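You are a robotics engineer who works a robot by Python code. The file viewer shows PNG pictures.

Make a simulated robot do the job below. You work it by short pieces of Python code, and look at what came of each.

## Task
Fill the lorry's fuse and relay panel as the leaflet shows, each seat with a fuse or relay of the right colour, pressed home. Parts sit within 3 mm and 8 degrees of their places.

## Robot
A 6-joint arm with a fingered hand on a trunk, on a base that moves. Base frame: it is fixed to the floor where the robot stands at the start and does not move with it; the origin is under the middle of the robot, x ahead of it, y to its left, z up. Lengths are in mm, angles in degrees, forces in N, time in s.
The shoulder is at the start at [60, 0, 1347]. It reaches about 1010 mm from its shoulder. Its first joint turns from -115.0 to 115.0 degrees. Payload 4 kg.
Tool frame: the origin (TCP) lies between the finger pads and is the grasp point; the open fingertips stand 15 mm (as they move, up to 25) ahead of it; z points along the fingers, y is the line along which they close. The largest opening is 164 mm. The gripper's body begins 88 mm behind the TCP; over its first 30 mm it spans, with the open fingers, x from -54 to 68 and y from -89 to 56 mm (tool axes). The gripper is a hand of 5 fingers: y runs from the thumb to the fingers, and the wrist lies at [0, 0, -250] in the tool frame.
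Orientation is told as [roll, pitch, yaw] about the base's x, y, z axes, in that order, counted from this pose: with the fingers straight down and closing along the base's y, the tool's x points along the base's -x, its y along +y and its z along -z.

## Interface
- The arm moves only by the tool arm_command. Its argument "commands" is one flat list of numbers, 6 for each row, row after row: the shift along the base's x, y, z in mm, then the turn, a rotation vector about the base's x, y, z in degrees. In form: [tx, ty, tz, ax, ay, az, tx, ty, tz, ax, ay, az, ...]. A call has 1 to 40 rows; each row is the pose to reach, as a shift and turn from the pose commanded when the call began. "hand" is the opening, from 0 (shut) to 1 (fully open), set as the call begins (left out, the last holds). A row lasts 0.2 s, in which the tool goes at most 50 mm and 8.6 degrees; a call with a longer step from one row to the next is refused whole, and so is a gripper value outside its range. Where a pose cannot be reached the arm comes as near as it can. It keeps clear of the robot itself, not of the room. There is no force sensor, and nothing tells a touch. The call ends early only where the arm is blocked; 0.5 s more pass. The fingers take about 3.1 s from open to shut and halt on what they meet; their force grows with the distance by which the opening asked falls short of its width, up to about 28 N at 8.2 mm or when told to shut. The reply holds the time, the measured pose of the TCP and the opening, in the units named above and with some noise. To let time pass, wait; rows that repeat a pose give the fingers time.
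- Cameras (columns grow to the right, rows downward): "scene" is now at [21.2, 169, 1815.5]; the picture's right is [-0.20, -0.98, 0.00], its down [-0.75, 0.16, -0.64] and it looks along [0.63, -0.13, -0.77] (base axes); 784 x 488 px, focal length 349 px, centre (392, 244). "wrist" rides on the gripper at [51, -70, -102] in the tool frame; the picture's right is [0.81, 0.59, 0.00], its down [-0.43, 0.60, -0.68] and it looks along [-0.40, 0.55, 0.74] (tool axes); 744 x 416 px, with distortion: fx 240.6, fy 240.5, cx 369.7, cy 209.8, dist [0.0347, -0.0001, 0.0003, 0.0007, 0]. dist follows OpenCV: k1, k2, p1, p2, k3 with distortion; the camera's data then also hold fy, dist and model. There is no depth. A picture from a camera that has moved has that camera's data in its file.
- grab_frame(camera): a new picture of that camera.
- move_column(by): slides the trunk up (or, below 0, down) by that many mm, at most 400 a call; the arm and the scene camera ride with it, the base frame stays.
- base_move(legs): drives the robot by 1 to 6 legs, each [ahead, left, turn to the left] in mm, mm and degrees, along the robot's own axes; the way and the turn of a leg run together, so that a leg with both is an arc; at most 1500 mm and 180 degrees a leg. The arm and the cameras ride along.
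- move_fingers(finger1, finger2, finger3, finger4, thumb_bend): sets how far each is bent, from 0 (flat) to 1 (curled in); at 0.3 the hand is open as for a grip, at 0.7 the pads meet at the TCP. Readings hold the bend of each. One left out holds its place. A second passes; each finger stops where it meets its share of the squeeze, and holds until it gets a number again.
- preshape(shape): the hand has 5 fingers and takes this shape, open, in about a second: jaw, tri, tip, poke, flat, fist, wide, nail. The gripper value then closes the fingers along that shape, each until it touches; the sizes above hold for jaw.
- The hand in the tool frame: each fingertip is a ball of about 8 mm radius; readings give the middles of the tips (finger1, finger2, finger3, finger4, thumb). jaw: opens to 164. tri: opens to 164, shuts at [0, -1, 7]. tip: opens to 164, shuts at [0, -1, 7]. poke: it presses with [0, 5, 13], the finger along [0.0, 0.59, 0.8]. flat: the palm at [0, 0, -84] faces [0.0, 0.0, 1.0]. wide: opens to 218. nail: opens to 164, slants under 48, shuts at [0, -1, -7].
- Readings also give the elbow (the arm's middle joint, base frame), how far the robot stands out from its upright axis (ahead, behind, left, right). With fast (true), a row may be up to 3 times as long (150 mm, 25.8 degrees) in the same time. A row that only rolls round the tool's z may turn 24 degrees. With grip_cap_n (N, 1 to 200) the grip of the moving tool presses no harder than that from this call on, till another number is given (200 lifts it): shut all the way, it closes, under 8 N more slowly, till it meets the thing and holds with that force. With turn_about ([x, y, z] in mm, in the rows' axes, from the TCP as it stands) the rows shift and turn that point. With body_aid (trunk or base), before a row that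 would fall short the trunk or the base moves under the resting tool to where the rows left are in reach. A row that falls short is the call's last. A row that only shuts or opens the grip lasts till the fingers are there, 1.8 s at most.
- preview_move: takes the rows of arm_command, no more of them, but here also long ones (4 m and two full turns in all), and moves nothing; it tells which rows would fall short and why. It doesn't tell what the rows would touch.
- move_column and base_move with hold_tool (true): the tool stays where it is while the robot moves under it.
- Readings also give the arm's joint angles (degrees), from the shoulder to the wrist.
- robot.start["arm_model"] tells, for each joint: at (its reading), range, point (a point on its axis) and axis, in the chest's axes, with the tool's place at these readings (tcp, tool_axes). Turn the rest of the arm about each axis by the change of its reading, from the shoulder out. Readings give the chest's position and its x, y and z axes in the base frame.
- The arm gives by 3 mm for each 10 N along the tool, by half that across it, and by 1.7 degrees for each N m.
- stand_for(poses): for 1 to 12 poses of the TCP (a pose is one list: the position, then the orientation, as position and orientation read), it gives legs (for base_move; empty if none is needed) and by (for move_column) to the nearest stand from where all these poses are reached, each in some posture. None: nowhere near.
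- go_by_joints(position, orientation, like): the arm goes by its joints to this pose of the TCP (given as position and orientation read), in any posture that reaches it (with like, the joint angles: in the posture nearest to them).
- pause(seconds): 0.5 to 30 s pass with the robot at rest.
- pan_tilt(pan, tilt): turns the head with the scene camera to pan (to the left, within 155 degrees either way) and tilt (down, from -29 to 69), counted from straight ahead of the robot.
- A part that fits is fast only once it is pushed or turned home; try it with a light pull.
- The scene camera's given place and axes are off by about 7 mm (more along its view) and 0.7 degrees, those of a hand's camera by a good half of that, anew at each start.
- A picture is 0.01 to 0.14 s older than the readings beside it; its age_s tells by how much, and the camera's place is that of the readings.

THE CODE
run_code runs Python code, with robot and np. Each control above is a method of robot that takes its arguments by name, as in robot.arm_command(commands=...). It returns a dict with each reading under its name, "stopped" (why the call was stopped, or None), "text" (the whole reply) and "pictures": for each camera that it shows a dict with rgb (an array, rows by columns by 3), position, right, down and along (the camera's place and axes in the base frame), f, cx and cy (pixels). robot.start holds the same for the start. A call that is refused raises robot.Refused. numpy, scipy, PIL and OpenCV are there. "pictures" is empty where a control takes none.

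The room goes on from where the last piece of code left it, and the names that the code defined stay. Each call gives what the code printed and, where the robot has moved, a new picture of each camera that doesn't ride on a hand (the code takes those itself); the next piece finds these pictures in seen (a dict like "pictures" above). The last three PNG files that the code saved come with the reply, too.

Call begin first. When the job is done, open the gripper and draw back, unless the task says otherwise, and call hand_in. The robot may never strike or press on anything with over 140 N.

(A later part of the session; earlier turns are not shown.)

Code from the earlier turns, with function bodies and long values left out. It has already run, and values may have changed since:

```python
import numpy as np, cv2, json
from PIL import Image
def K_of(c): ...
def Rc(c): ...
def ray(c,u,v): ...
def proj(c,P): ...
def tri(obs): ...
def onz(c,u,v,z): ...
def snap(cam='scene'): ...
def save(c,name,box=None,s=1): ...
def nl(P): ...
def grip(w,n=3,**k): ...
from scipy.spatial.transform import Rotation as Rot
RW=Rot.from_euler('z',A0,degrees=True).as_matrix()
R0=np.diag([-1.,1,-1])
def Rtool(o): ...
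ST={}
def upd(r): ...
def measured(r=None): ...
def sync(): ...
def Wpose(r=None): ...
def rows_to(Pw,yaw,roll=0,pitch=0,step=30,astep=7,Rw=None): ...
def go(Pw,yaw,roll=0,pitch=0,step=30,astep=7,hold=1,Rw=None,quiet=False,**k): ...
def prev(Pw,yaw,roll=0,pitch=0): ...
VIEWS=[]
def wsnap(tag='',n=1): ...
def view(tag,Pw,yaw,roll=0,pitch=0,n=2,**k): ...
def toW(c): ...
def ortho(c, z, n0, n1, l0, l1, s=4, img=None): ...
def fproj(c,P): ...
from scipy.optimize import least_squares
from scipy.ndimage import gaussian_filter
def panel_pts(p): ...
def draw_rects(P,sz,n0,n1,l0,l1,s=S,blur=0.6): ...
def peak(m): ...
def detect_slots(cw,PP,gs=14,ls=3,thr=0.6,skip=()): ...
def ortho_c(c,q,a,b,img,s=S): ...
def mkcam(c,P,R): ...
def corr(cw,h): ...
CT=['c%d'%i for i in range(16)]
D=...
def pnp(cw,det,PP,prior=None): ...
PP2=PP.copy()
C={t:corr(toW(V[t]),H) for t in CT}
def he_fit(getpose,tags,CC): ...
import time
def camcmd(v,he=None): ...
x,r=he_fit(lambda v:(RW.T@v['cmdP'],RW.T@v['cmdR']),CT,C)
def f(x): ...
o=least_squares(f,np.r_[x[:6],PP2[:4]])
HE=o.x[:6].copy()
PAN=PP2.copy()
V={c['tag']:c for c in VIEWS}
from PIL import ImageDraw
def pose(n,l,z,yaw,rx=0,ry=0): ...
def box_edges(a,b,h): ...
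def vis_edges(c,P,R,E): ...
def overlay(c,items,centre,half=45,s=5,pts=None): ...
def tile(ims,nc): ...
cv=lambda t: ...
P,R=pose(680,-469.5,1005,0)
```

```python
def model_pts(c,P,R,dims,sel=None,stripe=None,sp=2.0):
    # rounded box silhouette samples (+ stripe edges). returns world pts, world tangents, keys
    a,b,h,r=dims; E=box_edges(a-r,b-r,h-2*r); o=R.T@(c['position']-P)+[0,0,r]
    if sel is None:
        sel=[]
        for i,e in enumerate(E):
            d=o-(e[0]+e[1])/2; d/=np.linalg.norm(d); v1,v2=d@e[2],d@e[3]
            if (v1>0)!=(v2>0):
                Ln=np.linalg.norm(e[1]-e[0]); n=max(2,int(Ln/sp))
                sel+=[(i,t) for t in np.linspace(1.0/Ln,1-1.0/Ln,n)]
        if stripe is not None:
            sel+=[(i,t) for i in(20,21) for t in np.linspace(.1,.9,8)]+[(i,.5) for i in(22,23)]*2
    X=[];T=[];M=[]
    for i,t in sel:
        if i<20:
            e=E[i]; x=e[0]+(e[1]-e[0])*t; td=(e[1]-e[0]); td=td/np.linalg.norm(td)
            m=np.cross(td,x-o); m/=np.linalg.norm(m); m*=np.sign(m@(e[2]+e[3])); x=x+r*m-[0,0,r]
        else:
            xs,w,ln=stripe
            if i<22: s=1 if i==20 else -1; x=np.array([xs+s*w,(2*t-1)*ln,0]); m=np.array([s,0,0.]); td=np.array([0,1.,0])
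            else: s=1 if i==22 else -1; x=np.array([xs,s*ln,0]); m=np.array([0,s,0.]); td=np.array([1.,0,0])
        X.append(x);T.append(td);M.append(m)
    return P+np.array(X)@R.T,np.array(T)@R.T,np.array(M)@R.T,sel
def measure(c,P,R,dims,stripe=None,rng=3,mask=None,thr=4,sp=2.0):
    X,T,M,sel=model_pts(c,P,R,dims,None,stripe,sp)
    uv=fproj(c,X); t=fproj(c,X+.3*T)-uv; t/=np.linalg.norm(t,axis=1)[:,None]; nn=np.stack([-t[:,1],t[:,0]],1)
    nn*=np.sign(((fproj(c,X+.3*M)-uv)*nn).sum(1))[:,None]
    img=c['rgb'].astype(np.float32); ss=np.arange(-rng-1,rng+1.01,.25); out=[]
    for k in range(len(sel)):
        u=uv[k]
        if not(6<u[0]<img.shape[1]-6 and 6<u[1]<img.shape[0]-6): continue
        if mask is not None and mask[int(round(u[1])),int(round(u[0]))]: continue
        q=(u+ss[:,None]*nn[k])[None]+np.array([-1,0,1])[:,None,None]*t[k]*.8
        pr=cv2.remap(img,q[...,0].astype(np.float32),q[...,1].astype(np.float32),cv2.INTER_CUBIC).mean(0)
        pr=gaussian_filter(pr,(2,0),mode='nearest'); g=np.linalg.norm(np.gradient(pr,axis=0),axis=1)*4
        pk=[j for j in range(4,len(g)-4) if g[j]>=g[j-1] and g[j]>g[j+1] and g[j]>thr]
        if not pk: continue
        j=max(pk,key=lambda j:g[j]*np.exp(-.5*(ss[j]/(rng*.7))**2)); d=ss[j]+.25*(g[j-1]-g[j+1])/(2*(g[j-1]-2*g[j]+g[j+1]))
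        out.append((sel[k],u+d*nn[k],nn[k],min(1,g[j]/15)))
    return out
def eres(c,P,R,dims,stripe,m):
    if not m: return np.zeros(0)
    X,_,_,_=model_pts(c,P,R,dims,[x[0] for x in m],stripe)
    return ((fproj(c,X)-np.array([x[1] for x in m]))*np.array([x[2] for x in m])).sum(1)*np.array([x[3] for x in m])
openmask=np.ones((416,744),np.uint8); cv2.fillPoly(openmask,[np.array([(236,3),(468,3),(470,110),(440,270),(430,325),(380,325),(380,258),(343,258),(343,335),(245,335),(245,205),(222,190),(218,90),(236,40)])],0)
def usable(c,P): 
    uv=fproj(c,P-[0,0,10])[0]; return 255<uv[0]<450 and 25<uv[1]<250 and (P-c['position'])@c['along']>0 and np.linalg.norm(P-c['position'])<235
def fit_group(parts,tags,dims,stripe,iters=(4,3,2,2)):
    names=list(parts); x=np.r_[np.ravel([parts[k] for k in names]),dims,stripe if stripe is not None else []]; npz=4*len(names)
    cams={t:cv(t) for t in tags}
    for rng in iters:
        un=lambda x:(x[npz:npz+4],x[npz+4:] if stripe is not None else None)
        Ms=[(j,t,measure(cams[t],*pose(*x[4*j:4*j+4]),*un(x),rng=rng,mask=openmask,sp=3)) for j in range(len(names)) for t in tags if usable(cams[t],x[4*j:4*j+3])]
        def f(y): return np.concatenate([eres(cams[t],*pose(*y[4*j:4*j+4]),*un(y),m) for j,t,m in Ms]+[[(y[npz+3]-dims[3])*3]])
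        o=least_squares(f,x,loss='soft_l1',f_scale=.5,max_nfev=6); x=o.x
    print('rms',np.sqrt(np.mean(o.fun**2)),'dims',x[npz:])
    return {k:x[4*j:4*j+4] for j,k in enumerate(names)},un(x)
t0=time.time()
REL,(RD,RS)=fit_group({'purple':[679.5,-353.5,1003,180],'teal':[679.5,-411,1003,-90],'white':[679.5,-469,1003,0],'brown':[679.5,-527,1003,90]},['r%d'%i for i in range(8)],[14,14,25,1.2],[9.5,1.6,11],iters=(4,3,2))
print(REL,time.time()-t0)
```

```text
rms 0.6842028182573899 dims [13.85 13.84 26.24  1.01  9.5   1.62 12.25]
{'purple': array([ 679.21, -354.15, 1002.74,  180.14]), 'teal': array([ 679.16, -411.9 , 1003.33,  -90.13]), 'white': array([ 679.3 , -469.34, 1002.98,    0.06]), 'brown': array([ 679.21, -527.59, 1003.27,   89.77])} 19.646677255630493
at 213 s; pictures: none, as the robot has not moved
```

```python
fn=['y1','g1','r1','o','r2','y2','g2','b']
FUS,(FD,_)=fit_group({k:[600.3,-1.9-i*44,997,90] for i,k in enumerate(fn)},['f%d'%i for i in range(13)],[14.6,4.5,21.6,1.0],None,iters=(5,4,3,2))
for k in FUS: print(k,FUS[k])
def ov(c,P,R,dims,stripe=None,m=None,half=45,s=5,extra=None):
    centre=P-R@[0,0,12]
    u,v=np.round(fproj(c,centre)[0]).astype(int)
    im=Image.fromarray(c['rgb']).crop((u-half,v-half,u+half,v+half)).resize((2*half*s,2*half*s),Image.BICUBIC); d=ImageDraw.Draw(im)
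    T=lambda q:(q-[u-half,v-half]+.5)*s
    X,_,_,_=model_pts(c,P,R,dims,None,stripe,1.0)
    for q in T(fproj(c,X)): d.ellipse([q[0]-1,q[1]-1,q[0]+1,q[1]+1],fill=(255,0,255))
    for x in (m or []): q=T(x[1]); d.ellipse([q[0]-1,q[1]-1,q[0]+1,q[1]+1],fill=(0,255,0))
    for seg in (extra or []): d.line([tuple(q) for q in T(fproj(c,seg))],fill=(0,255,255))
    return np.array(im)
save(tile([ov(cv(t),*pose(*FUS[k]),FD) for k,t in (('b','f0'),('b','f12'),('b','f7'),('r1','f2'),('r1','f10'),('r1','f5'))],3),'a.png')
```

```text
rms 0.8011992864258136 dims [14.39  4.19 22.12  0.65]
y1 [600.37  -1.89 999.35  89.75]
g1 [ 600.13  -46.02 1000.19   89.8 ]
r1 [600.32 -89.93 999.96  90.25]
o [ 600.33 -133.99 1000.3    89.7 ]
r2 [ 600.23 -178.38 1000.63   89.76]
y2 [ 600.59 -221.89 1000.99   90.13]
g2 [ 600.4  -265.86  997.88   89.53]
b [ 600.   -309.51  999.9    90.04]
at 213 s; pictures: a.png
```

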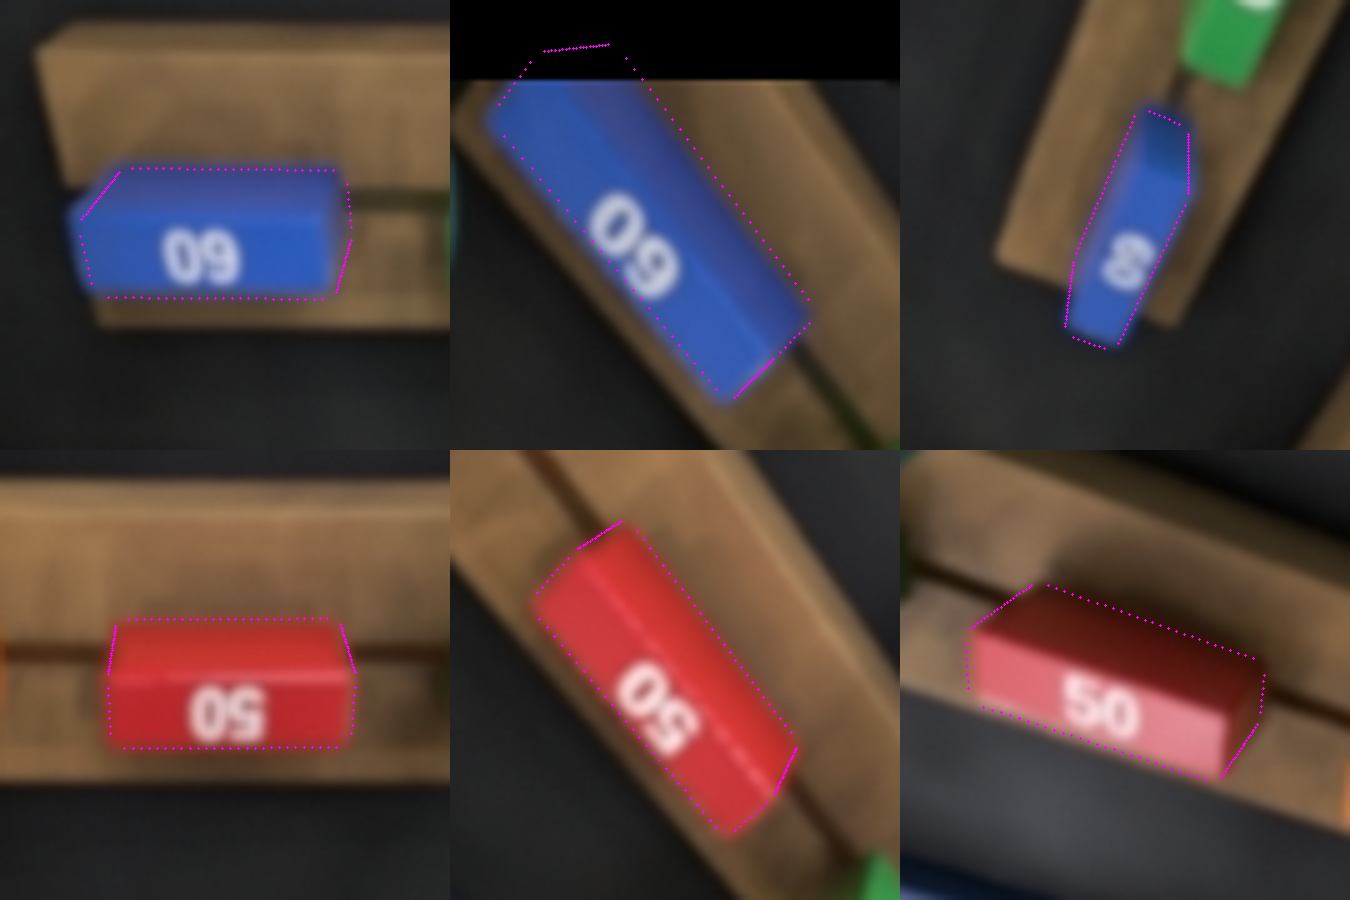

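```python
RD=np.array([13.9,13.9,26.1,1.0]); RS=np.array([9.5,1.62,12.25]); FD=np.array([14.5,4.3,21.8,0.7])
for i,k in enumerate(fn): FUS[k]=np.array([600.3,-2.0-44*i,1000.0,90])
for k,l,y in (('purple',-354.0,180),('teal',-411.8,-90),('white',-469.6,0),('brown',-527.5,90)): REL[k]=np.array([679.25,l,1003.1,y])
def look(tag='',n=3):
    r=upd(robot.pause(seconds=0.5)); cs=[snap('wrist') for i in range(n)]
    c=dict(cs[-1]); c['rgb']=np.mean([x['rgb'].astype(np.float32) for x in cs],0).round().astype(np.uint8)
    c['tag']=tag; c['cmdP']=ST['P'].copy(); c['cmdR']=ST['R'].copy(); c['mP'],c['mR']=measured(r); c['tips']=np.array(r['fingertips']); c['width']=r['width']
    VIEWS.append(c); V[tag]=c; return c
def toolcam(v): return mkcam(v,HE[:3].copy(),Rot.from_rotvec(HE[3:6]).as_matrix())
def cmdW(v=None): return (RW.T@ST['P'],RW.T@ST['R']) if v is None else (RW.T@v['cmdP'],RW.T@v['cmdR'])
go([620,-400,1090],-90)
robot.preshape(shape='tri'); grip(46,n=12)
go([681.5,-469.6,1060],-90)
go([681.5,-469.6,1025],-90,step=12)
v=look('w_pre'); c=camcmd(v); P,R=pose(*REL['white'])
save(tile([ov(c,P,R,RD,RS,half=90,s=5)],1),'a.png'); print(v['tips'])
```

```text
at [ 619.21 -401.97 1090.8 ] [ -0.3   0.1 -90.3] w 162.3 q [24.5, 11.3, 0.0, 116.7, 0.0, 52.2, -24.1]
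at [ 680.8  -471.32 1060.5 ] [ -0.3   0.1 -90.2] w 45.3 q [28.6, 25.6, 0.0, 101.2, 0.0, 53.4, -28.2]
at [ 680.84 -471.23 1025.8 ] [ -0.3   0.1 -90.2] w 45.3 q [28.5, 28.7, 0.0, 102.2, 0.0, 49.3, -28.2]
[[ 113.1  -36.1  -11.6]
 [  18.1   24.3    6.3]
 [ -18.2   25.1    6.8]
 [-109.7  -35.8   -9. ]
 [   0.4  -30.8    6.8]]
at 225 s; pictures: scene, a.png
```

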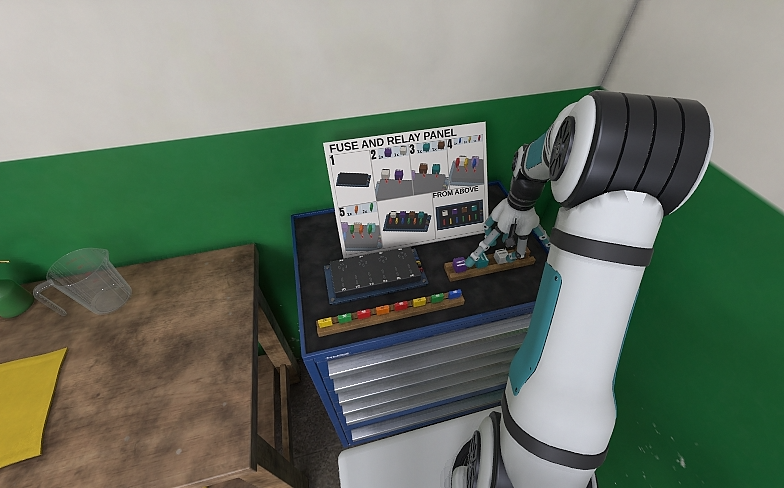

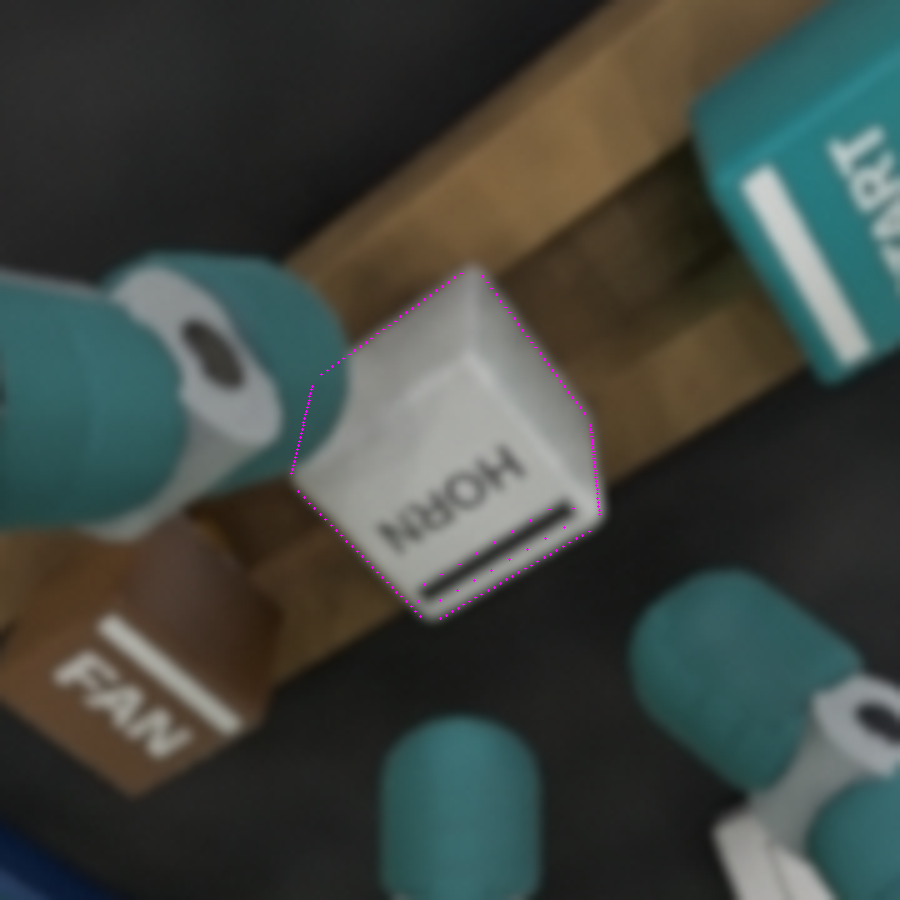

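```python
def ball(c,p,r=8):
    d=p-c['position']; d/=np.linalg.norm(d); a=np.cross(d,[0,0,1.]); a/=np.linalg.norm(a); b=np.cross(d,a)
    th=np.linspace(0,2*np.pi,40)[:,None]; return p+r*(np.cos(th)*a+np.sin(th)*b)
def tipsegs(v,c):
    P,R=cmdW(v); return [ball(c,P+R@v['tips'][i]) for i in(1,2,4)]
a1=ov(c,P,R,RD,RS,half=110,s=3,extra=tipsegs(v,c))
go([681.5,-469.6,1001],-90,step=6)
v=look('w_pre2'); c=camcmd(v)
save(tile([a1,ov(c,P,R,RD,RS,half=110,s=3,extra=tipsegs(v,c))],2),'a.png'); print(v['tips'])
```

```text
at [ 681.46 -471.58 1001.7 ] [ -0.3   0.  -90.2] w 45.3 q [28.5, 31.0, 0.0, 102.5, 0.0, 46.6, -28.1]
[[ 113.1  -36.1  -11.6]
 [  18.1   24.3    6.3]
 [ -18.2   25.1    6.8]
 [-109.7  -35.8   -9. ]
 [   0.4  -30.8    6.8]]
at 227 s; pictures: scene, a.png
```

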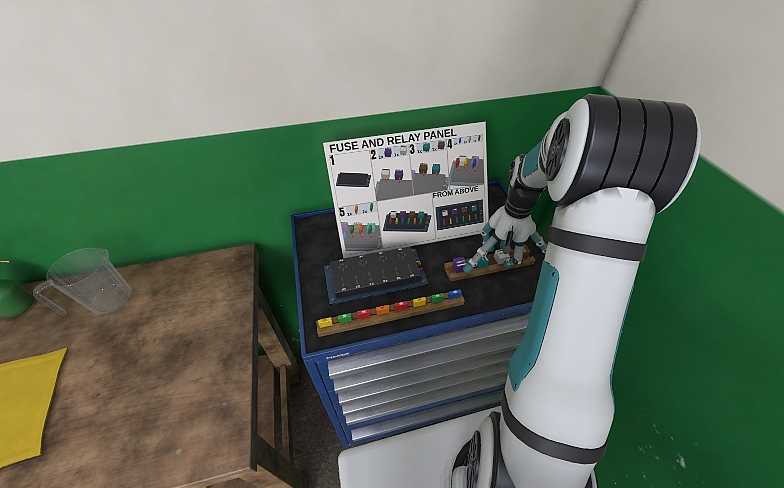

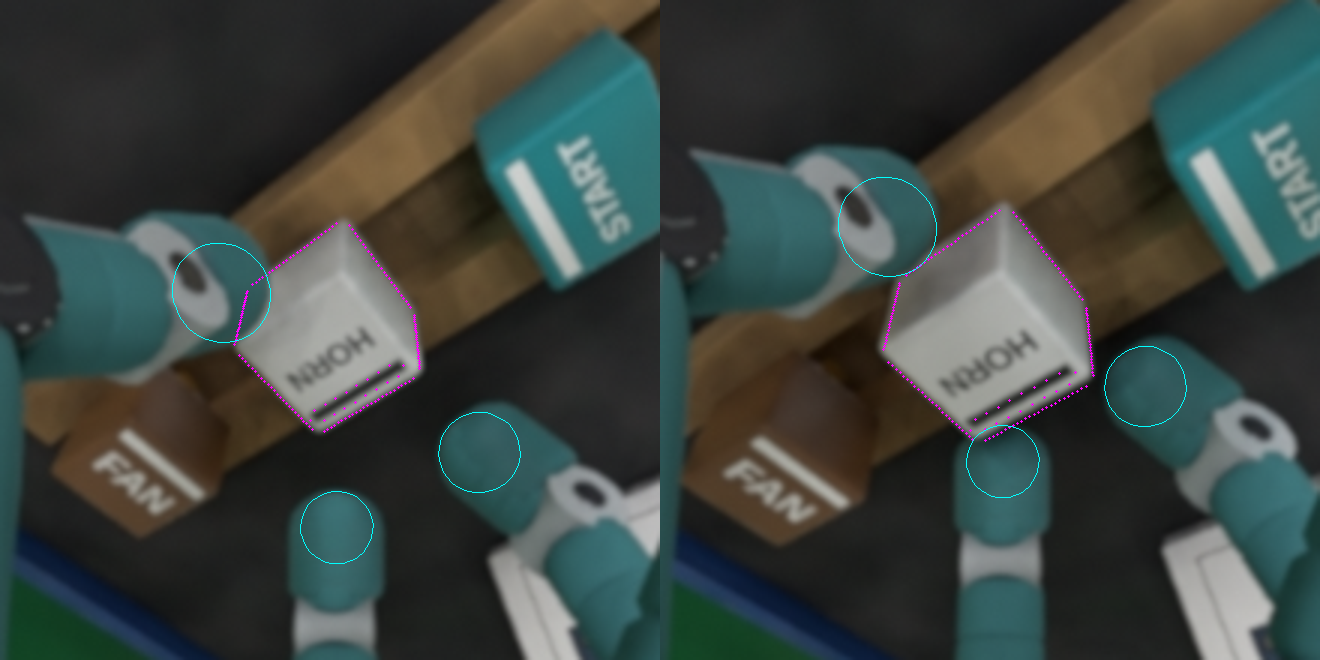

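```python
def fingermask(v,c,r=10.5):
    P,R=cmdW(v) if c is None else (np.zeros(3),np.eye(3))
    c=toolcam(v); m=np.zeros((416,744),np.uint8)
    for i,rr in((4,r+1),):
        t=v['tips'][i]; u=np.r_[t[:2]/np.linalg.norm(t[:2]),0]
        for k in np.linspace(0,1,8):
            p=t+k*(u*22+np.array([0,0,-30.])); cv2.fillConvexPoly(m,fproj(c,ball(c,p,rr-2*(k==0))).round().astype(np.int32),1)
    return m
def fit_part(c,P,R,dims,stripe,mask=None,iters=(4,3,2,1.5),sp=(3,3,1.0),sr=(3,3,3),Pp=None,Rp=None,piv=10):
    # 6-dof fit with prior (sp mm, sr deg, in the camera's frame of reference axes)
    Pp=P if Pp is None else Pp; Rp=R if Rp is None else Rp
    def un(x):
        Rn=Rot.from_rotvec(x[3:],degrees=True).as_matrix()@Rp; return Pp-Rp@[0,0,piv]+x[:3]+Rn@[0,0,piv],Rn
    x=np.r_[(P-R@[0,0,piv])-(Pp-Rp@[0,0,piv]),Rot.from_matrix(R@Rp.T).as_rotvec(degrees=True)]
    for rng in iters:
        m=measure(c,*un(x),dims,stripe,rng=rng,mask=mask,sp=1.5)
        def f(y):
            e=eres(c,*un(y),dims,stripe,m)/0.5
            e=np.sign(e)*np.sqrt(np.log1p(e*e))
            return np.r_[e*.7,y[:3]/sp,y[3:]/sr]
        o=least_squares(f,x); x=o.x
    cov=np.linalg.inv(o.jac.T@o.jac)
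    return (*un(x),m,dict(x=x,sd=np.sqrt(np.diag(cov)),rms=np.sqrt(np.mean(eres(c,*un(x),dims,stripe,m)**2)),n=len(m)))
def to_tool(v,P,R):
    Pt,Rt=cmdW(v); return Rt.T@(P-Pt),Rt.T@R
def eul(R): return Rot.from_matrix(R).as_euler('xyz',degrees=True)
def show_held(tag,Ph,Rh): print(tag,'top in tool',Ph,'tilt/yaw',eul(R0@Rh))
v0=V['w_pre2']; Ph0,Rh0=to_tool(v0,P,R); show_held('nominal',Ph0,Rh0)
Ph,Rh,m,inf=fit_part(toolcam(v0),Ph0,Rh0,RD,RS,fingermask(v0,1)); show_held('pre',Ph,Rh); print(inf)
a0=ov(toolcam(v0),Ph,Rh,RD,RS,m,half=55,s=6)
grip(36,n=4); r=grip(10,n=8,grip_cap_n=18); print(r['width'],r['fingertips'])
v=look('w_grip'); Ph,Rh,m,inf=fit_part(toolcam(v),Ph0,Rh0,RD,RS,fingermask(v,1)); show_held('grip',Ph,Rh); print(inf)
save(tile([a0,ov(toolcam(v),Ph,Rh,RD,RS,m,half=55,s=6)],2),'a.png')
```

```text
nominal top in tool [ 0.   -2.25 -2.1 ] tilt/yaw [ 0.  0. 90.]
pre top in tool [ 0.42 -3.59 -2.25] tilt/yaw [-0.17 -0.35 89.89]
{'x': array([ 0.39, -1.28, -0.15, -0.35, -0.17,  0.11]), 'sd': array([0.2 , 0.21, 0.33, 0.79, 0.64, 0.54]), 'rms': np.float64(0.37059321341269197), 'n': 107}
35.1 [[88.5, -29.2, 5.2], [12.2, 17.4, 4.6], [-11.5, 16.9, 5.3], [-88.8, -28.7, 5.2], [0.5, -20.2, 5.2]]
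grip top in tool [-0.13 -2.65 -1.5 ] tilt/yaw [ 1.12 -0.51 89.81]
{'x': array([ 0.06, -0.31,  0.6 , -0.51,  1.12,  0.18]), 'sd': array([0.22, 0.3 , 0.41, 1.02, 0.6 , 0.62]), 'rms': np.float64(0.3974337149855405), 'n': 93}
at 231 s; pictures: scene, a.png
```

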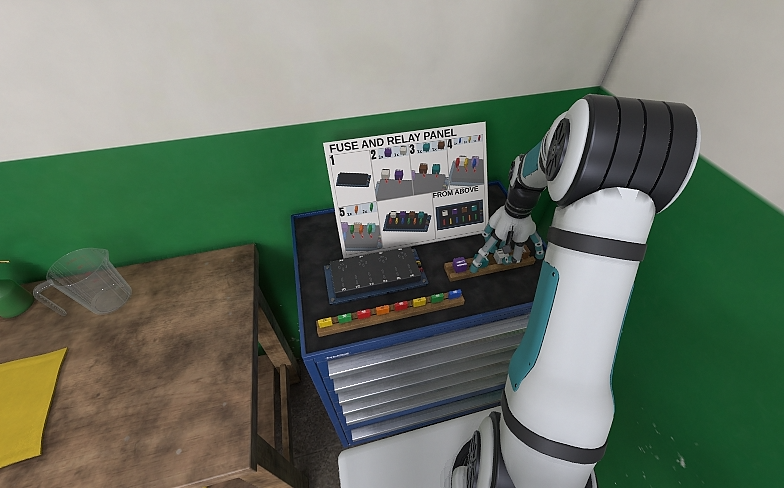

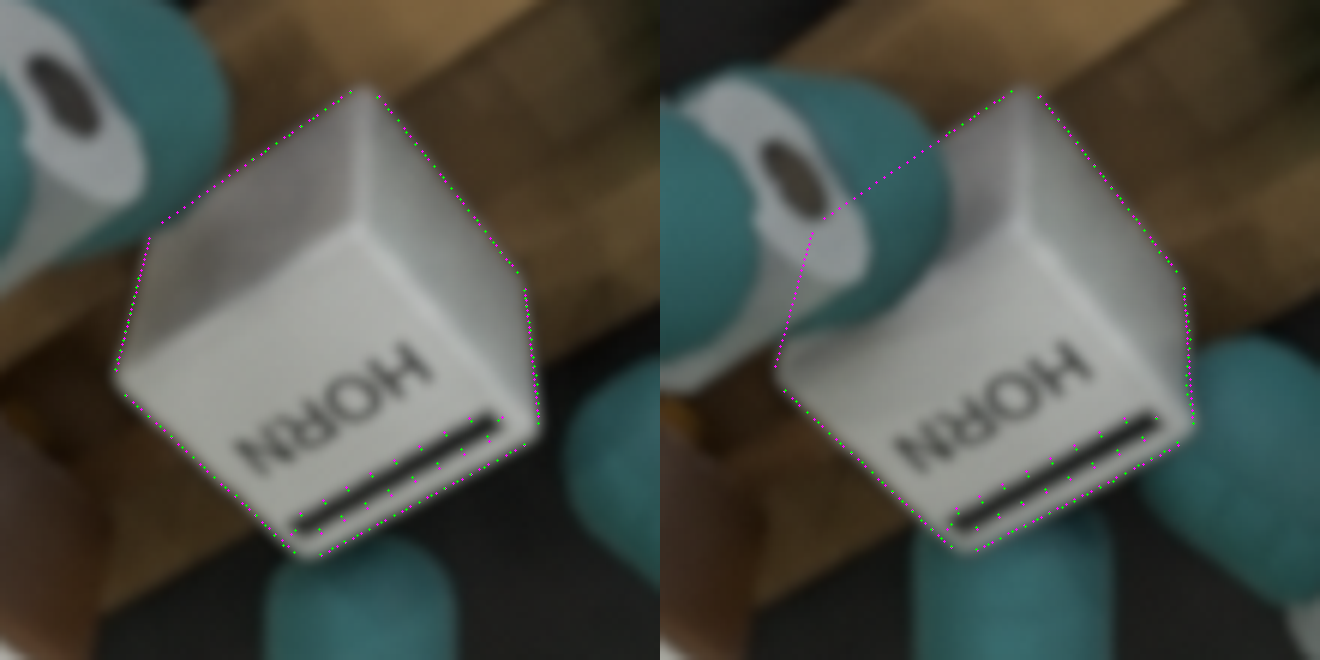

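```python
go([681.5,-469.6,1021],-90,step=5)
go([681.5,-469.6,1075],-90,step=15)
v=look('w_lift'); Ph,Rh,m,inf=fit_part(toolcam(v),Ph,Rh,RD,RS,fingermask(v,1)); show_held('lift',Ph,Rh); print(inf,v['tips'],v['width'])
save(ov(toolcam(v),Ph,Rh,RD,RS,m,half=55,s=8),'a.png')
sc=snap(); u=fproj(toW(sc),[681,-469,1065])[0]; save(sc,'b.png',(int(u[0])-50,int(u[1])-50,int(u[0])+50,int(u[1])+50),8)
```

```text
at [ 681.97 -470.81 1021.6 ] [ -0.3   0.1 -90.2] w 34.8 q [28.5, 29.0, 0.0, 102.3, 0.0, 48.8, -28.1]
at [ 680.97 -472.25 1075.3 ] [ -0.3   0.  -90.2] w 34.7 q [28.5, 24.4, 0.0, 100.5, 0.0, 55.2, -28.2]
lift top in tool [-0.14 -3.1  -1.32] tilt/yaw [ 1.36 -0.92 90.39]
{'x': array([ 0.03, -0.39,  0.18, -0.41,  0.24, -0.58]), 'sd': array([0.22, 0.3 , 0.41, 1.  , 0.59, 0.6 ]), 'rms': np.float64(0.3938386216968514), 'n': 93} [[ 88.5 -29.2   5.2]
 [ 13.5  17.5   5.4]
 [-13.   16.3   4.8]
 [-88.8 -28.7   5.2]
 [  0.5 -20.2   5.2]] 34.6
at 235 s; pictures: scene, a.png, b.png
```

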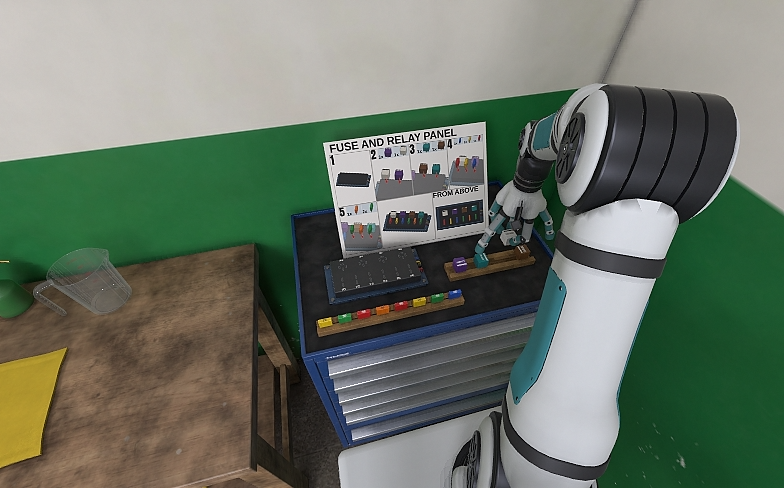

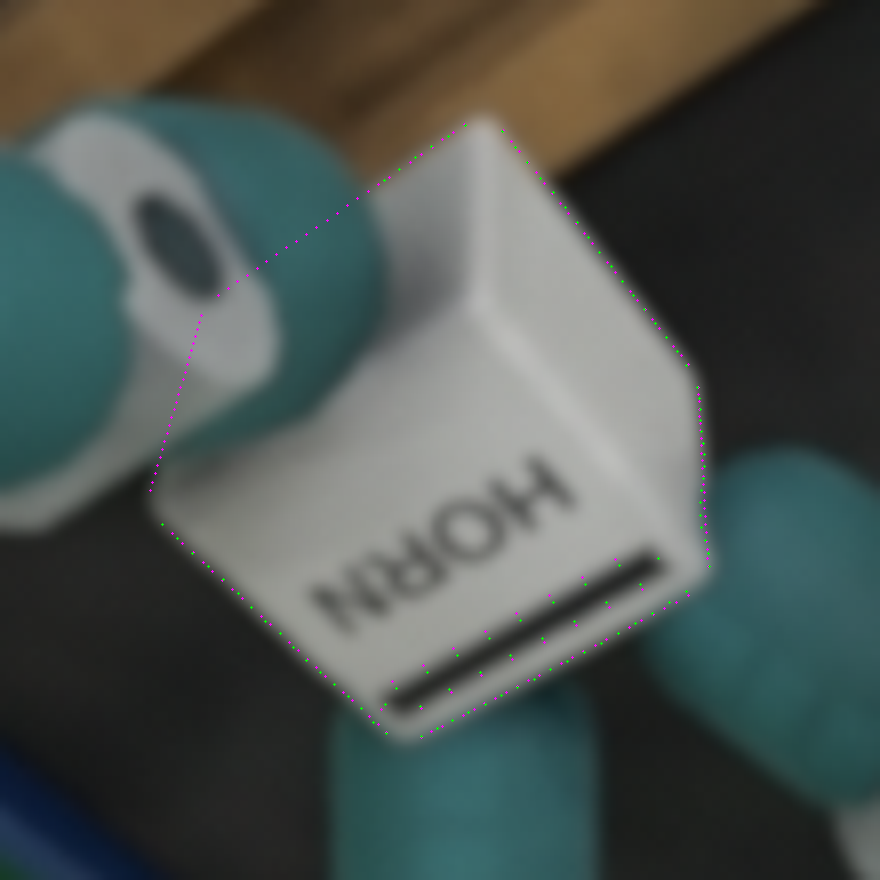

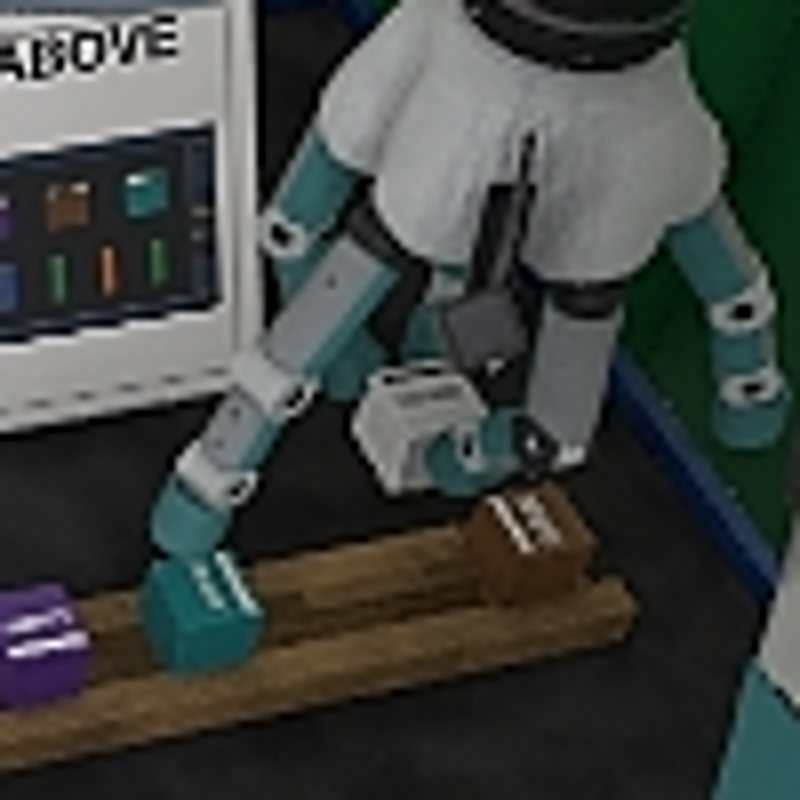

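```python
def seat(kind,i):
    P,_=panel_pts(PAN)
    return (P[2*i]+P[2*i+1])/2 if kind=='F' else (P[12+4*i]+P[13+4*i])/2
RHE=Rot.from_rotvec(HE[3:6]).as_matrix()
SKIP=set()
def locate(v,thr=0.75):
    c=camcmd(v)
    for ls in (2.4,1.4):
        det=detect_slots(c,PAN,gs=0,ls=ls,thr=thr,skip=SKIP)
        c0=camcmd(v); P,_=panel_pts(PAN)
        for k in range(2):
            idx=[d[0] for d in det]; uv=np.array([d[1] for d in det])
            def mk(h):
                Pt,Rt=cmdW(v); Rn=Rot.from_rotvec(h[3:],degrees=True).as_matrix()@Rt
                return Pt+h[:3],Rn,mkcam(v,Pt+h[:3]+Rn@HE[:3],Rn@RHE)
            def f(h):
                e=(fproj(mk(h)[2],P[idx])-uv).ravel()/.15; e=np.sign(e)*np.sqrt(2*(np.sqrt(1+e*e)-1))
                return np.r_[e,h[:3]/1.0,h[3:]/.25]
            o=least_squares(f,np.zeros(6)); Pt,Rt,c=mk(o.x)
            e=np.linalg.norm(fproj(c,P[idx])-uv,axis=1); det=[d for d,ee in zip(det,e) if ee<.6]
    v['aP'],v['aR'],v['ac']=Pt,Rt,c
    return Pt,Rt,c,dict(n=len(det),rms=round(float(np.sqrt(np.mean(e**2))),2),d=o.x)
def tool_for(Pp,Rp,Ph,Rh):
    Rt=Rp@Rh.T; return Pp-Rt@Ph,Rt
def slotsegs(idx=None):
    P,sz=panel_pts(PAN); out=[]
    for i,(p,(a,b)) in enumerate(zip(P,sz)):
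        if idx is None or i in idx: out.append(p+np.array([[a,b,0],[a,-b,0],[-a,-b,0],[-a,b,0],[a,b,0]])/2)
    return out
def part_state(v,Ph,Rh,tgt,dims,pin=11):
    Pw,Rw=v['aP']+v['aR']@Ph,v['aR']@Rh
    return dict(tip=Pw-Rw@[0,0,dims[2]+pin]-tgt,bottom=Pw-Rw@[0,0,dims[2]]-tgt,rot=eul(Rw))
tgt=seat('R',0); print(tgt)
Pd,Rd=tool_for(tgt+[0,0,RD[2]+20],np.eye(3),Ph,Rh)
go([700,-300,1080],-90); go([Pd[0],Pd[1],1070],0,Rw=Rd); go(Pd,0,Rw=Rd,step=10)
v=look('w_h1'); print(locate(v)[3])
Ph,Rh,m,inf=fit_part(toolcam(v),Ph,Rh,RD,RS,fingermask(v,1)); show_held('held',Ph,Rh); print(inf)
print(part_state(v,Ph,Rh,tgt,RD))
save(ov(v['ac'],v['aP']+v['aR']@Ph,v['aR']@Rh,RD,RS,m,half=130,s=4,extra=slotsegs()),'a.png')
```

```text
[743.05 -63.04 993.73]
at [ 699.82 -301.6  1081.1 ] [ -0.3   0.  -90.2] w 34.6 q [9.9, 18.5, 0.0, 108.3, -0.1, 53.4, -9.5]
at [ 746.55  -62.95 1071.2 ] [ -0.7  -1.4 -90.3] w 34.7 q [-16.3, 28.3, 0.0, 95.1, -1.2, 57.6, 17.4]
at [ 745.89  -65.16 1039.5 ] [ -0.7  -1.4 -90.3] w 34.7 q [-16.1, 30.9, 0.0, 96.3, -1.3, 53.9, 17.4]
{'n': 6, 'rms': 0.12, 'd': array([ 0.52, -0.42,  0.18,  0.1 ,  0.13,  0.2 ])}
held top in tool [-0.08 -3.46 -1.4 ] tilt/yaw [ 1.29 -1.49 90.6 ]
{'x': array([ 0.05, -0.26, -0.09, -0.57, -0.07, -0.21]), 'sd': array([0.23, 0.31, 0.43, 0.96, 0.61, 0.61]), 'rms': np.float64(0.47558822889556196), 'n': 93}
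{'tip': array([ 0.44, -0.34,  9.28]), 'bottom': array([ 0.36, -0.35, 20.28]), 'rot': array([ 0.03, -0.43,  0.43])}
at 241 s; pictures: scene, a.png
```

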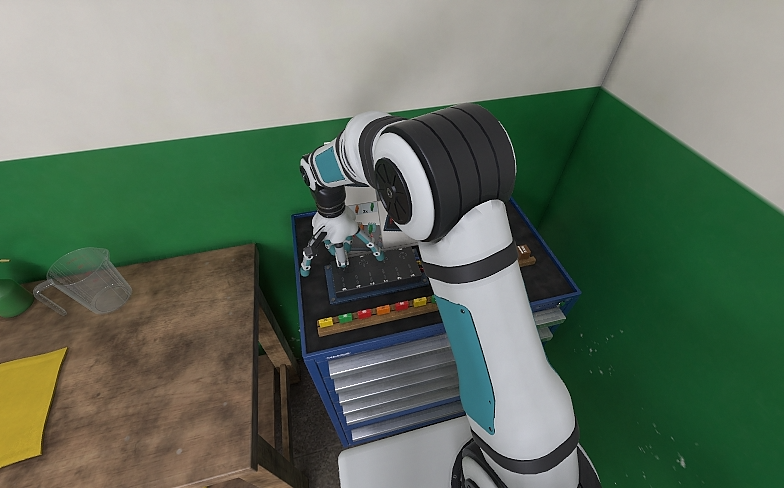

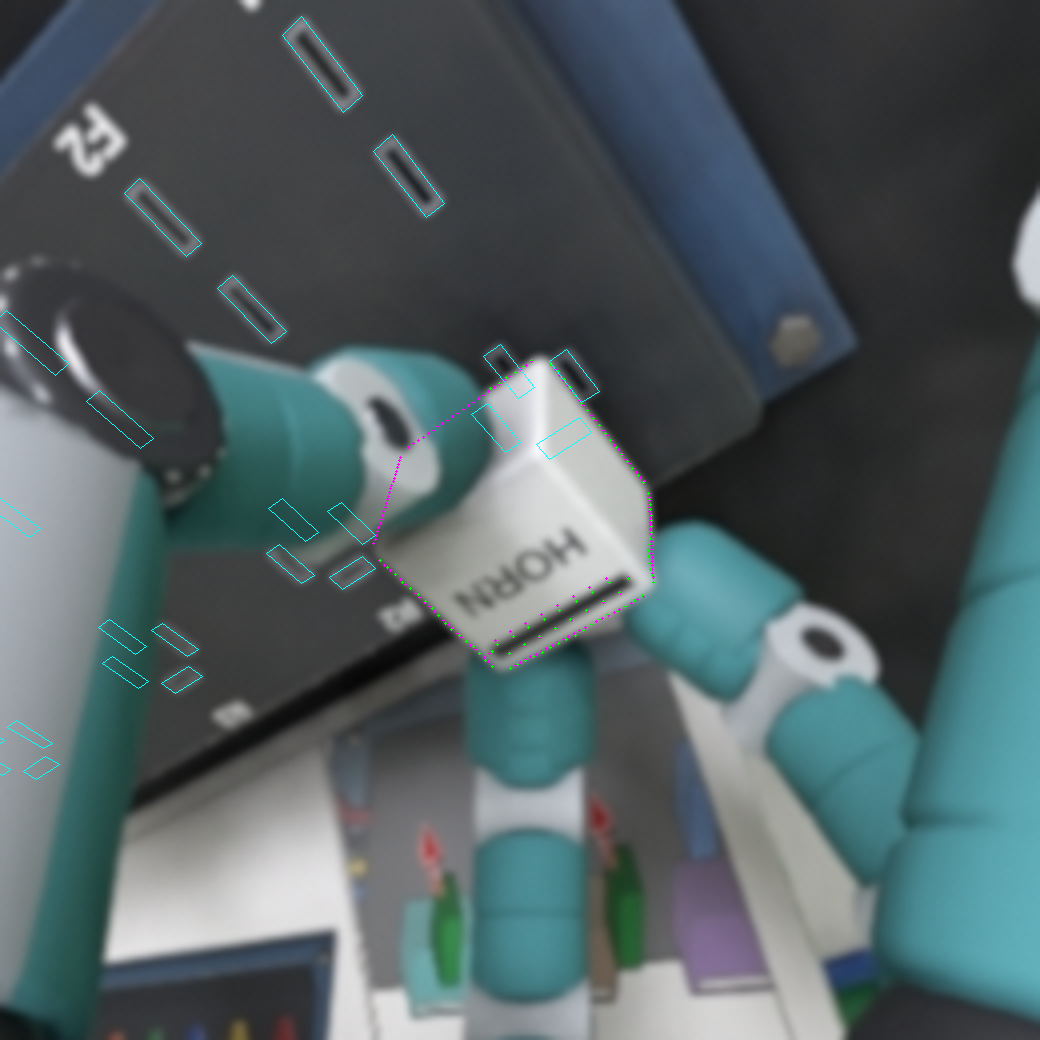

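```python
class J: pass
def observe(tag,show=True):
    v=look(tag); info=locate(v)[3]
    Ph,Rh,m,inf=fit_part(toolcam(v),J.Ph,J.Rh,J.dims,J.stripe,fingermask(v,1),Pp=J.Pp,Rp=J.Rp,**J.kw)
    J.Ph,J.Rh,J.v,J.m=Ph,Rh,v,m; s=part_state(v,Ph,Rh,J.tgt,J.dims); J.s=s
    if show: print(tag,'cmdz %.1f'%cmdW()[0][2],'hand-cmd',info['d'],'n',info['n'],'| inhand',Ph,eul(R0@Rh),'rms %.2f'%inf['rms'],'| tip',s['tip'][:2],'gap %.2f'%s['bottom'][2],'rot',s['rot'],'w',v['width'])
    return v
def pic(half=70,s=6): 
    v=J.v; return ov(v['ac'],v['aP']+v['aR']@J.Ph,v['aR']@J.Rh,J.dims,J.stripe,J.m,half=half,s=s,extra=slotsegs())
def servo(gap,off=(0,0),rotgain=1.0,step=4):
    v=J.v; Pw,Rw=v['aP']+v['aR']@J.Ph,v['aR']@J.Rh
    dR=Rot.from_rotvec(rotgain*Rot.from_matrix(J.Rt@Rw.T).as_rotvec()).as_matrix()
    tipw=Pw-Rw@[0,0,J.dims[2]+11]; tipd=J.tgt+[off[0],off[1],gap-11]
    Pc,Rcm=cmdW(); Pn=tipd+dR@(v['aP']-tipw)+(Pc-v['aP'])
    go(Pn,0,Rw=dR@Rcm,step=step,quiet=True)
def dz(d,step=2,**k):
    Pc,Rcm=cmdW(); return go(Pc+[0,0,d],0,Rw=Rcm,step=step,quiet=True,**k)
J.Ph,J.Rh,J.Pp,J.Rp,J.dims,J.stripe,J.tgt,J.Rt,J.kw=Ph,Rh,Ph.copy(),Rh.copy(),RD,RS,tgt,np.eye(3),dict(sp=(3,3,2))
J.v=v
servo(14.5,rotgain=.5); observe('w1')
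servo(13,rotgain=.3); observe('w2'); a=pic()
dz(-2); observe('w3')
dz(-2); observe('w4')
dz(-2); observe('w5')
save(tile([a,pic()],2),'a.png')
```

```text
w1 cmdz 1032.7 hand-cmd [0.31 0.13 0.01 0.17 0.11 0.13] n 6 | inhand [-0.08 -3.49 -1.44] [ 1.24 -1.5  90.67] rms 0.46 | tip [-0.21  0.56] gap 14.37 rot [ 0.04 -0.25  0.21] w 34.7
w2 cmdz 1031.3 hand-cmd [ 0.76 -0.15  0.18  0.12  0.12  0.17] n 5 | inhand [-0.13 -3.42 -1.37] [ 1.24 -1.48 90.78] rms 0.46 | tip [ 0.49 -0.37] gap 13.10 rot [-0.02 -0.14  0.29] w 34.7
w3 cmdz 1029.3 hand-cmd [ 0.55  0.17 -0.11  0.1   0.12  0.18] n 6 | inhand [-0.07 -3.53 -1.55] [ 1.52 -1.36 90.4 ] rms 0.47 | tip [0.11 0.18] gap 10.98 rot [ 0.23 -0.04 -0.07] w 34.7
w4 cmdz 1027.3 hand-cmd [ 0.25 -0.11  0.05  0.14  0.13  0.18] n 5 | inhand [-0.09 -3.58 -1.78] [ 3.15 -1.36 90.51] rms 0.48 | tip [-0.25  0.97] gap 9.39 rot [ 1.9  -0.02  0.03] w 34.6
w5 cmdz 1025.3 hand-cmd [0.26 0.25 1.04 0.17 0.15 0.19] n 6 | inhand [-0.13 -3.44 -1.85] [ 2.66 -1.05 90.37] rms 0.47 | tip [-0.31  0.99] gap 8.45 rot [ 1.44  0.31 -0.1 ] w 34.6
at 247 s; pictures: scene, a.png
```

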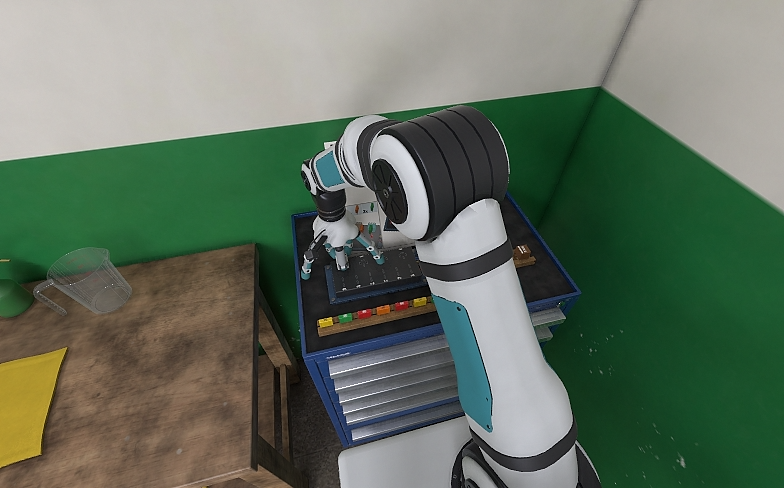

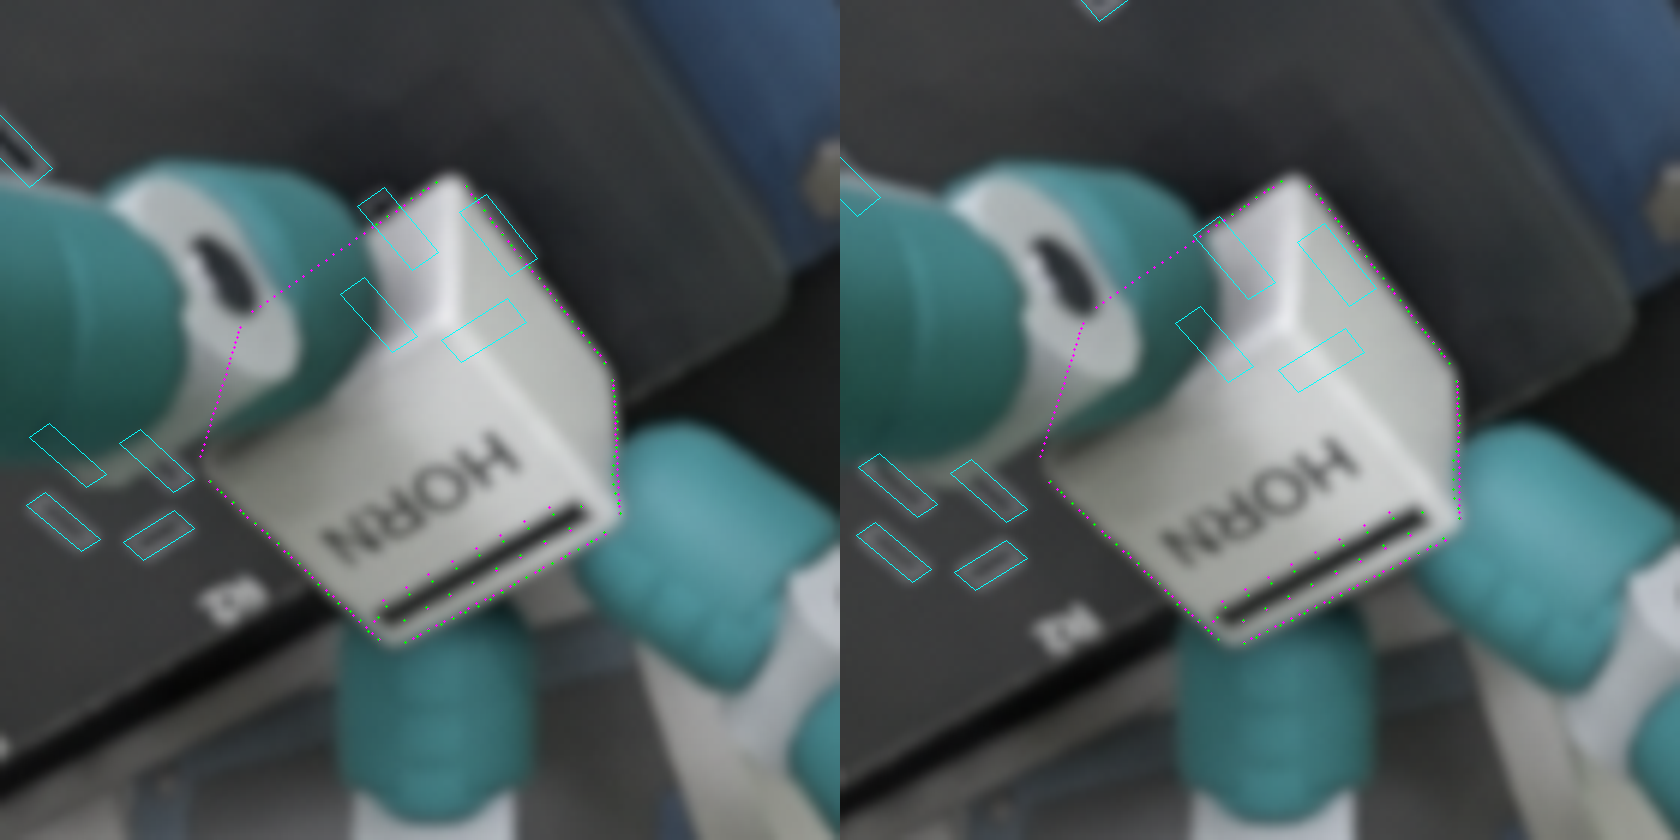

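```python
dz(-1.5); observe('w6')
dz(-1.5); observe('w7')
save(pic(),'a.png')
```

```text
w6 cmdz 1023.8 hand-cmd [ 0.46 -0.09  1.32  0.15  0.17  0.18] n 6 | inhand [-0.18 -3.3  -1.96] [ 3.18 -0.72 90.49] rms 0.48 | tip [-0.19  0.93] gap 7.35 rot [1.93 0.66 0.  ] w 34.6
w7 cmdz 1022.3 hand-cmd [0.46 0.32 1.81 0.04 0.11 0.2 ] n 6 | inhand [-0.15 -3.33 -2.05] [ 2.55 -0.73 90.5 ] rms 0.47 | tip [-0.18  0.89] gap 6.41 rot [1.19 0.59 0.03] w 34.6
at 249 s; pictures: scene, a.png
```

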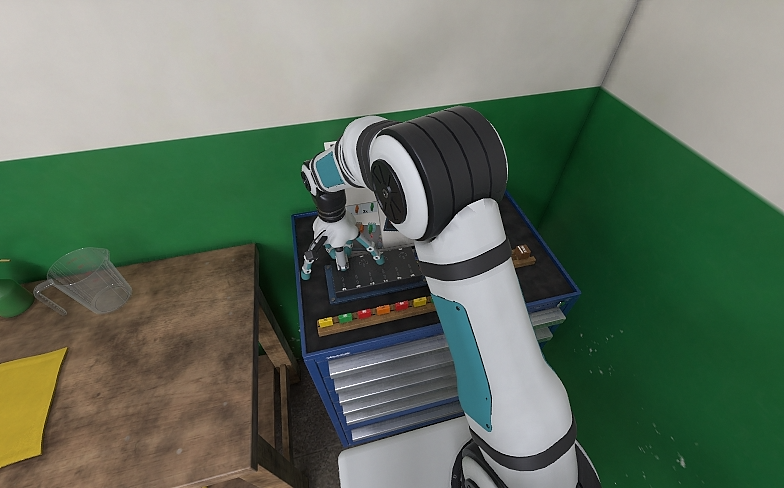

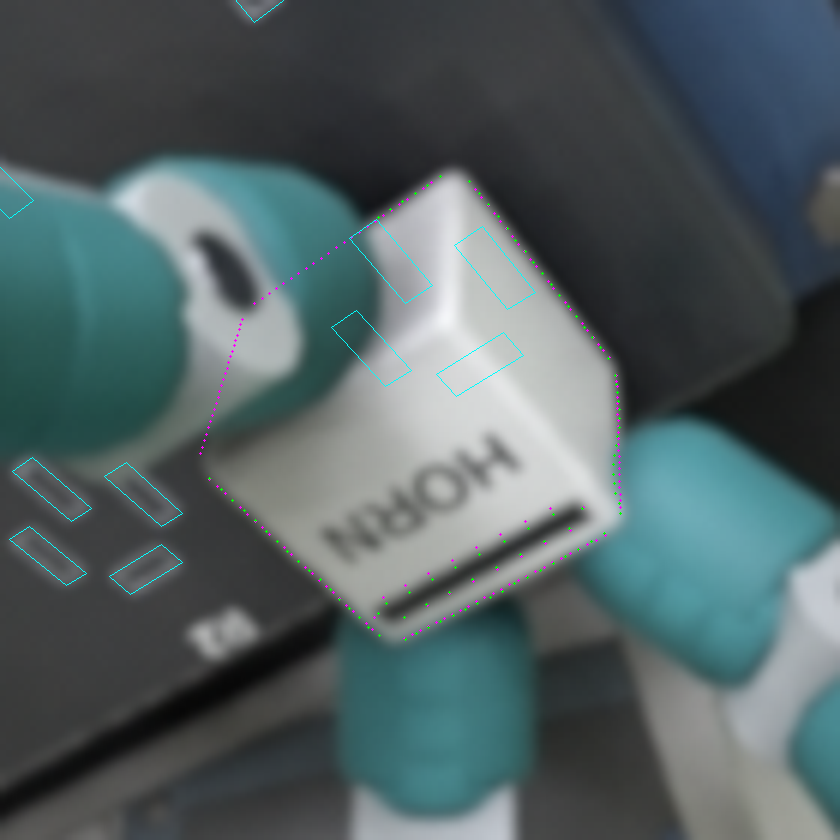

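```python
for k in range(4):
    dz(-2); observe('w%d'%(8+k))
save(pic(),'a.png')
```

```text
w8 cmdz 1020.3 hand-cmd [ 0.46  0.02  2.79 -0.01  0.1   0.21] n 6 | inhand [-0.18 -3.3  -2.23] [ 3.03 -0.66 90.55] rms 0.48 | tip [-0.17  0.85] gap 5.58 rot [1.63 0.65 0.09] w 34.7
w9 cmdz 1018.3 hand-cmd [ 0.62  0.45  3.99 -0.13  0.11  0.24] n 5 | inhand [-0.22 -3.24 -2.33] [ 2.42 -0.38 90.65] rms 0.46 | tip [-0.14  0.76] gap 4.87 rot [0.9  0.95 0.2 ] w 34.7
w10 cmdz 1016.3 hand-cmd [ 0.62 -1.72  0.66 -0.04  0.03  0.1 ] n 1 | inhand [-0.18 -3.27 -2.52] [ 2.59 -0.37 90.67] rms 0.47 | tip [-0.13 -1.18] gap -0.27 rot [1.17 0.87 0.09] w 35.0
Traceback (most recent call last):
  File "code29", line 3, in <module>
    dz(-2); observe('w%d'%(8+k))
            ~~~~~~~^^^^^^^^^^^^^
  File "code27", line 4, in observe
    v=look(tag); info=locate(v)[3]
                      ~~~~~~^^^
  File "code26", line 20, in locate
    o=least_squares(f,np.zeros(6)); Pt,Rt,c=mk(o.x)
  File "code26", line 18, in f
    e=(fproj(mk(h)[2],P[idx])-uv).ravel()/.15; e=np.sign(e)*np.sqrt(2*(np.sqrt(1+e*e)-1))
       ~~~~~~~~~~~~~~~~~~~~~~^~~
ValueError: operands could not be broadcast together with shapes (0,2) (0,)
at 253 s; pictures: scene
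```

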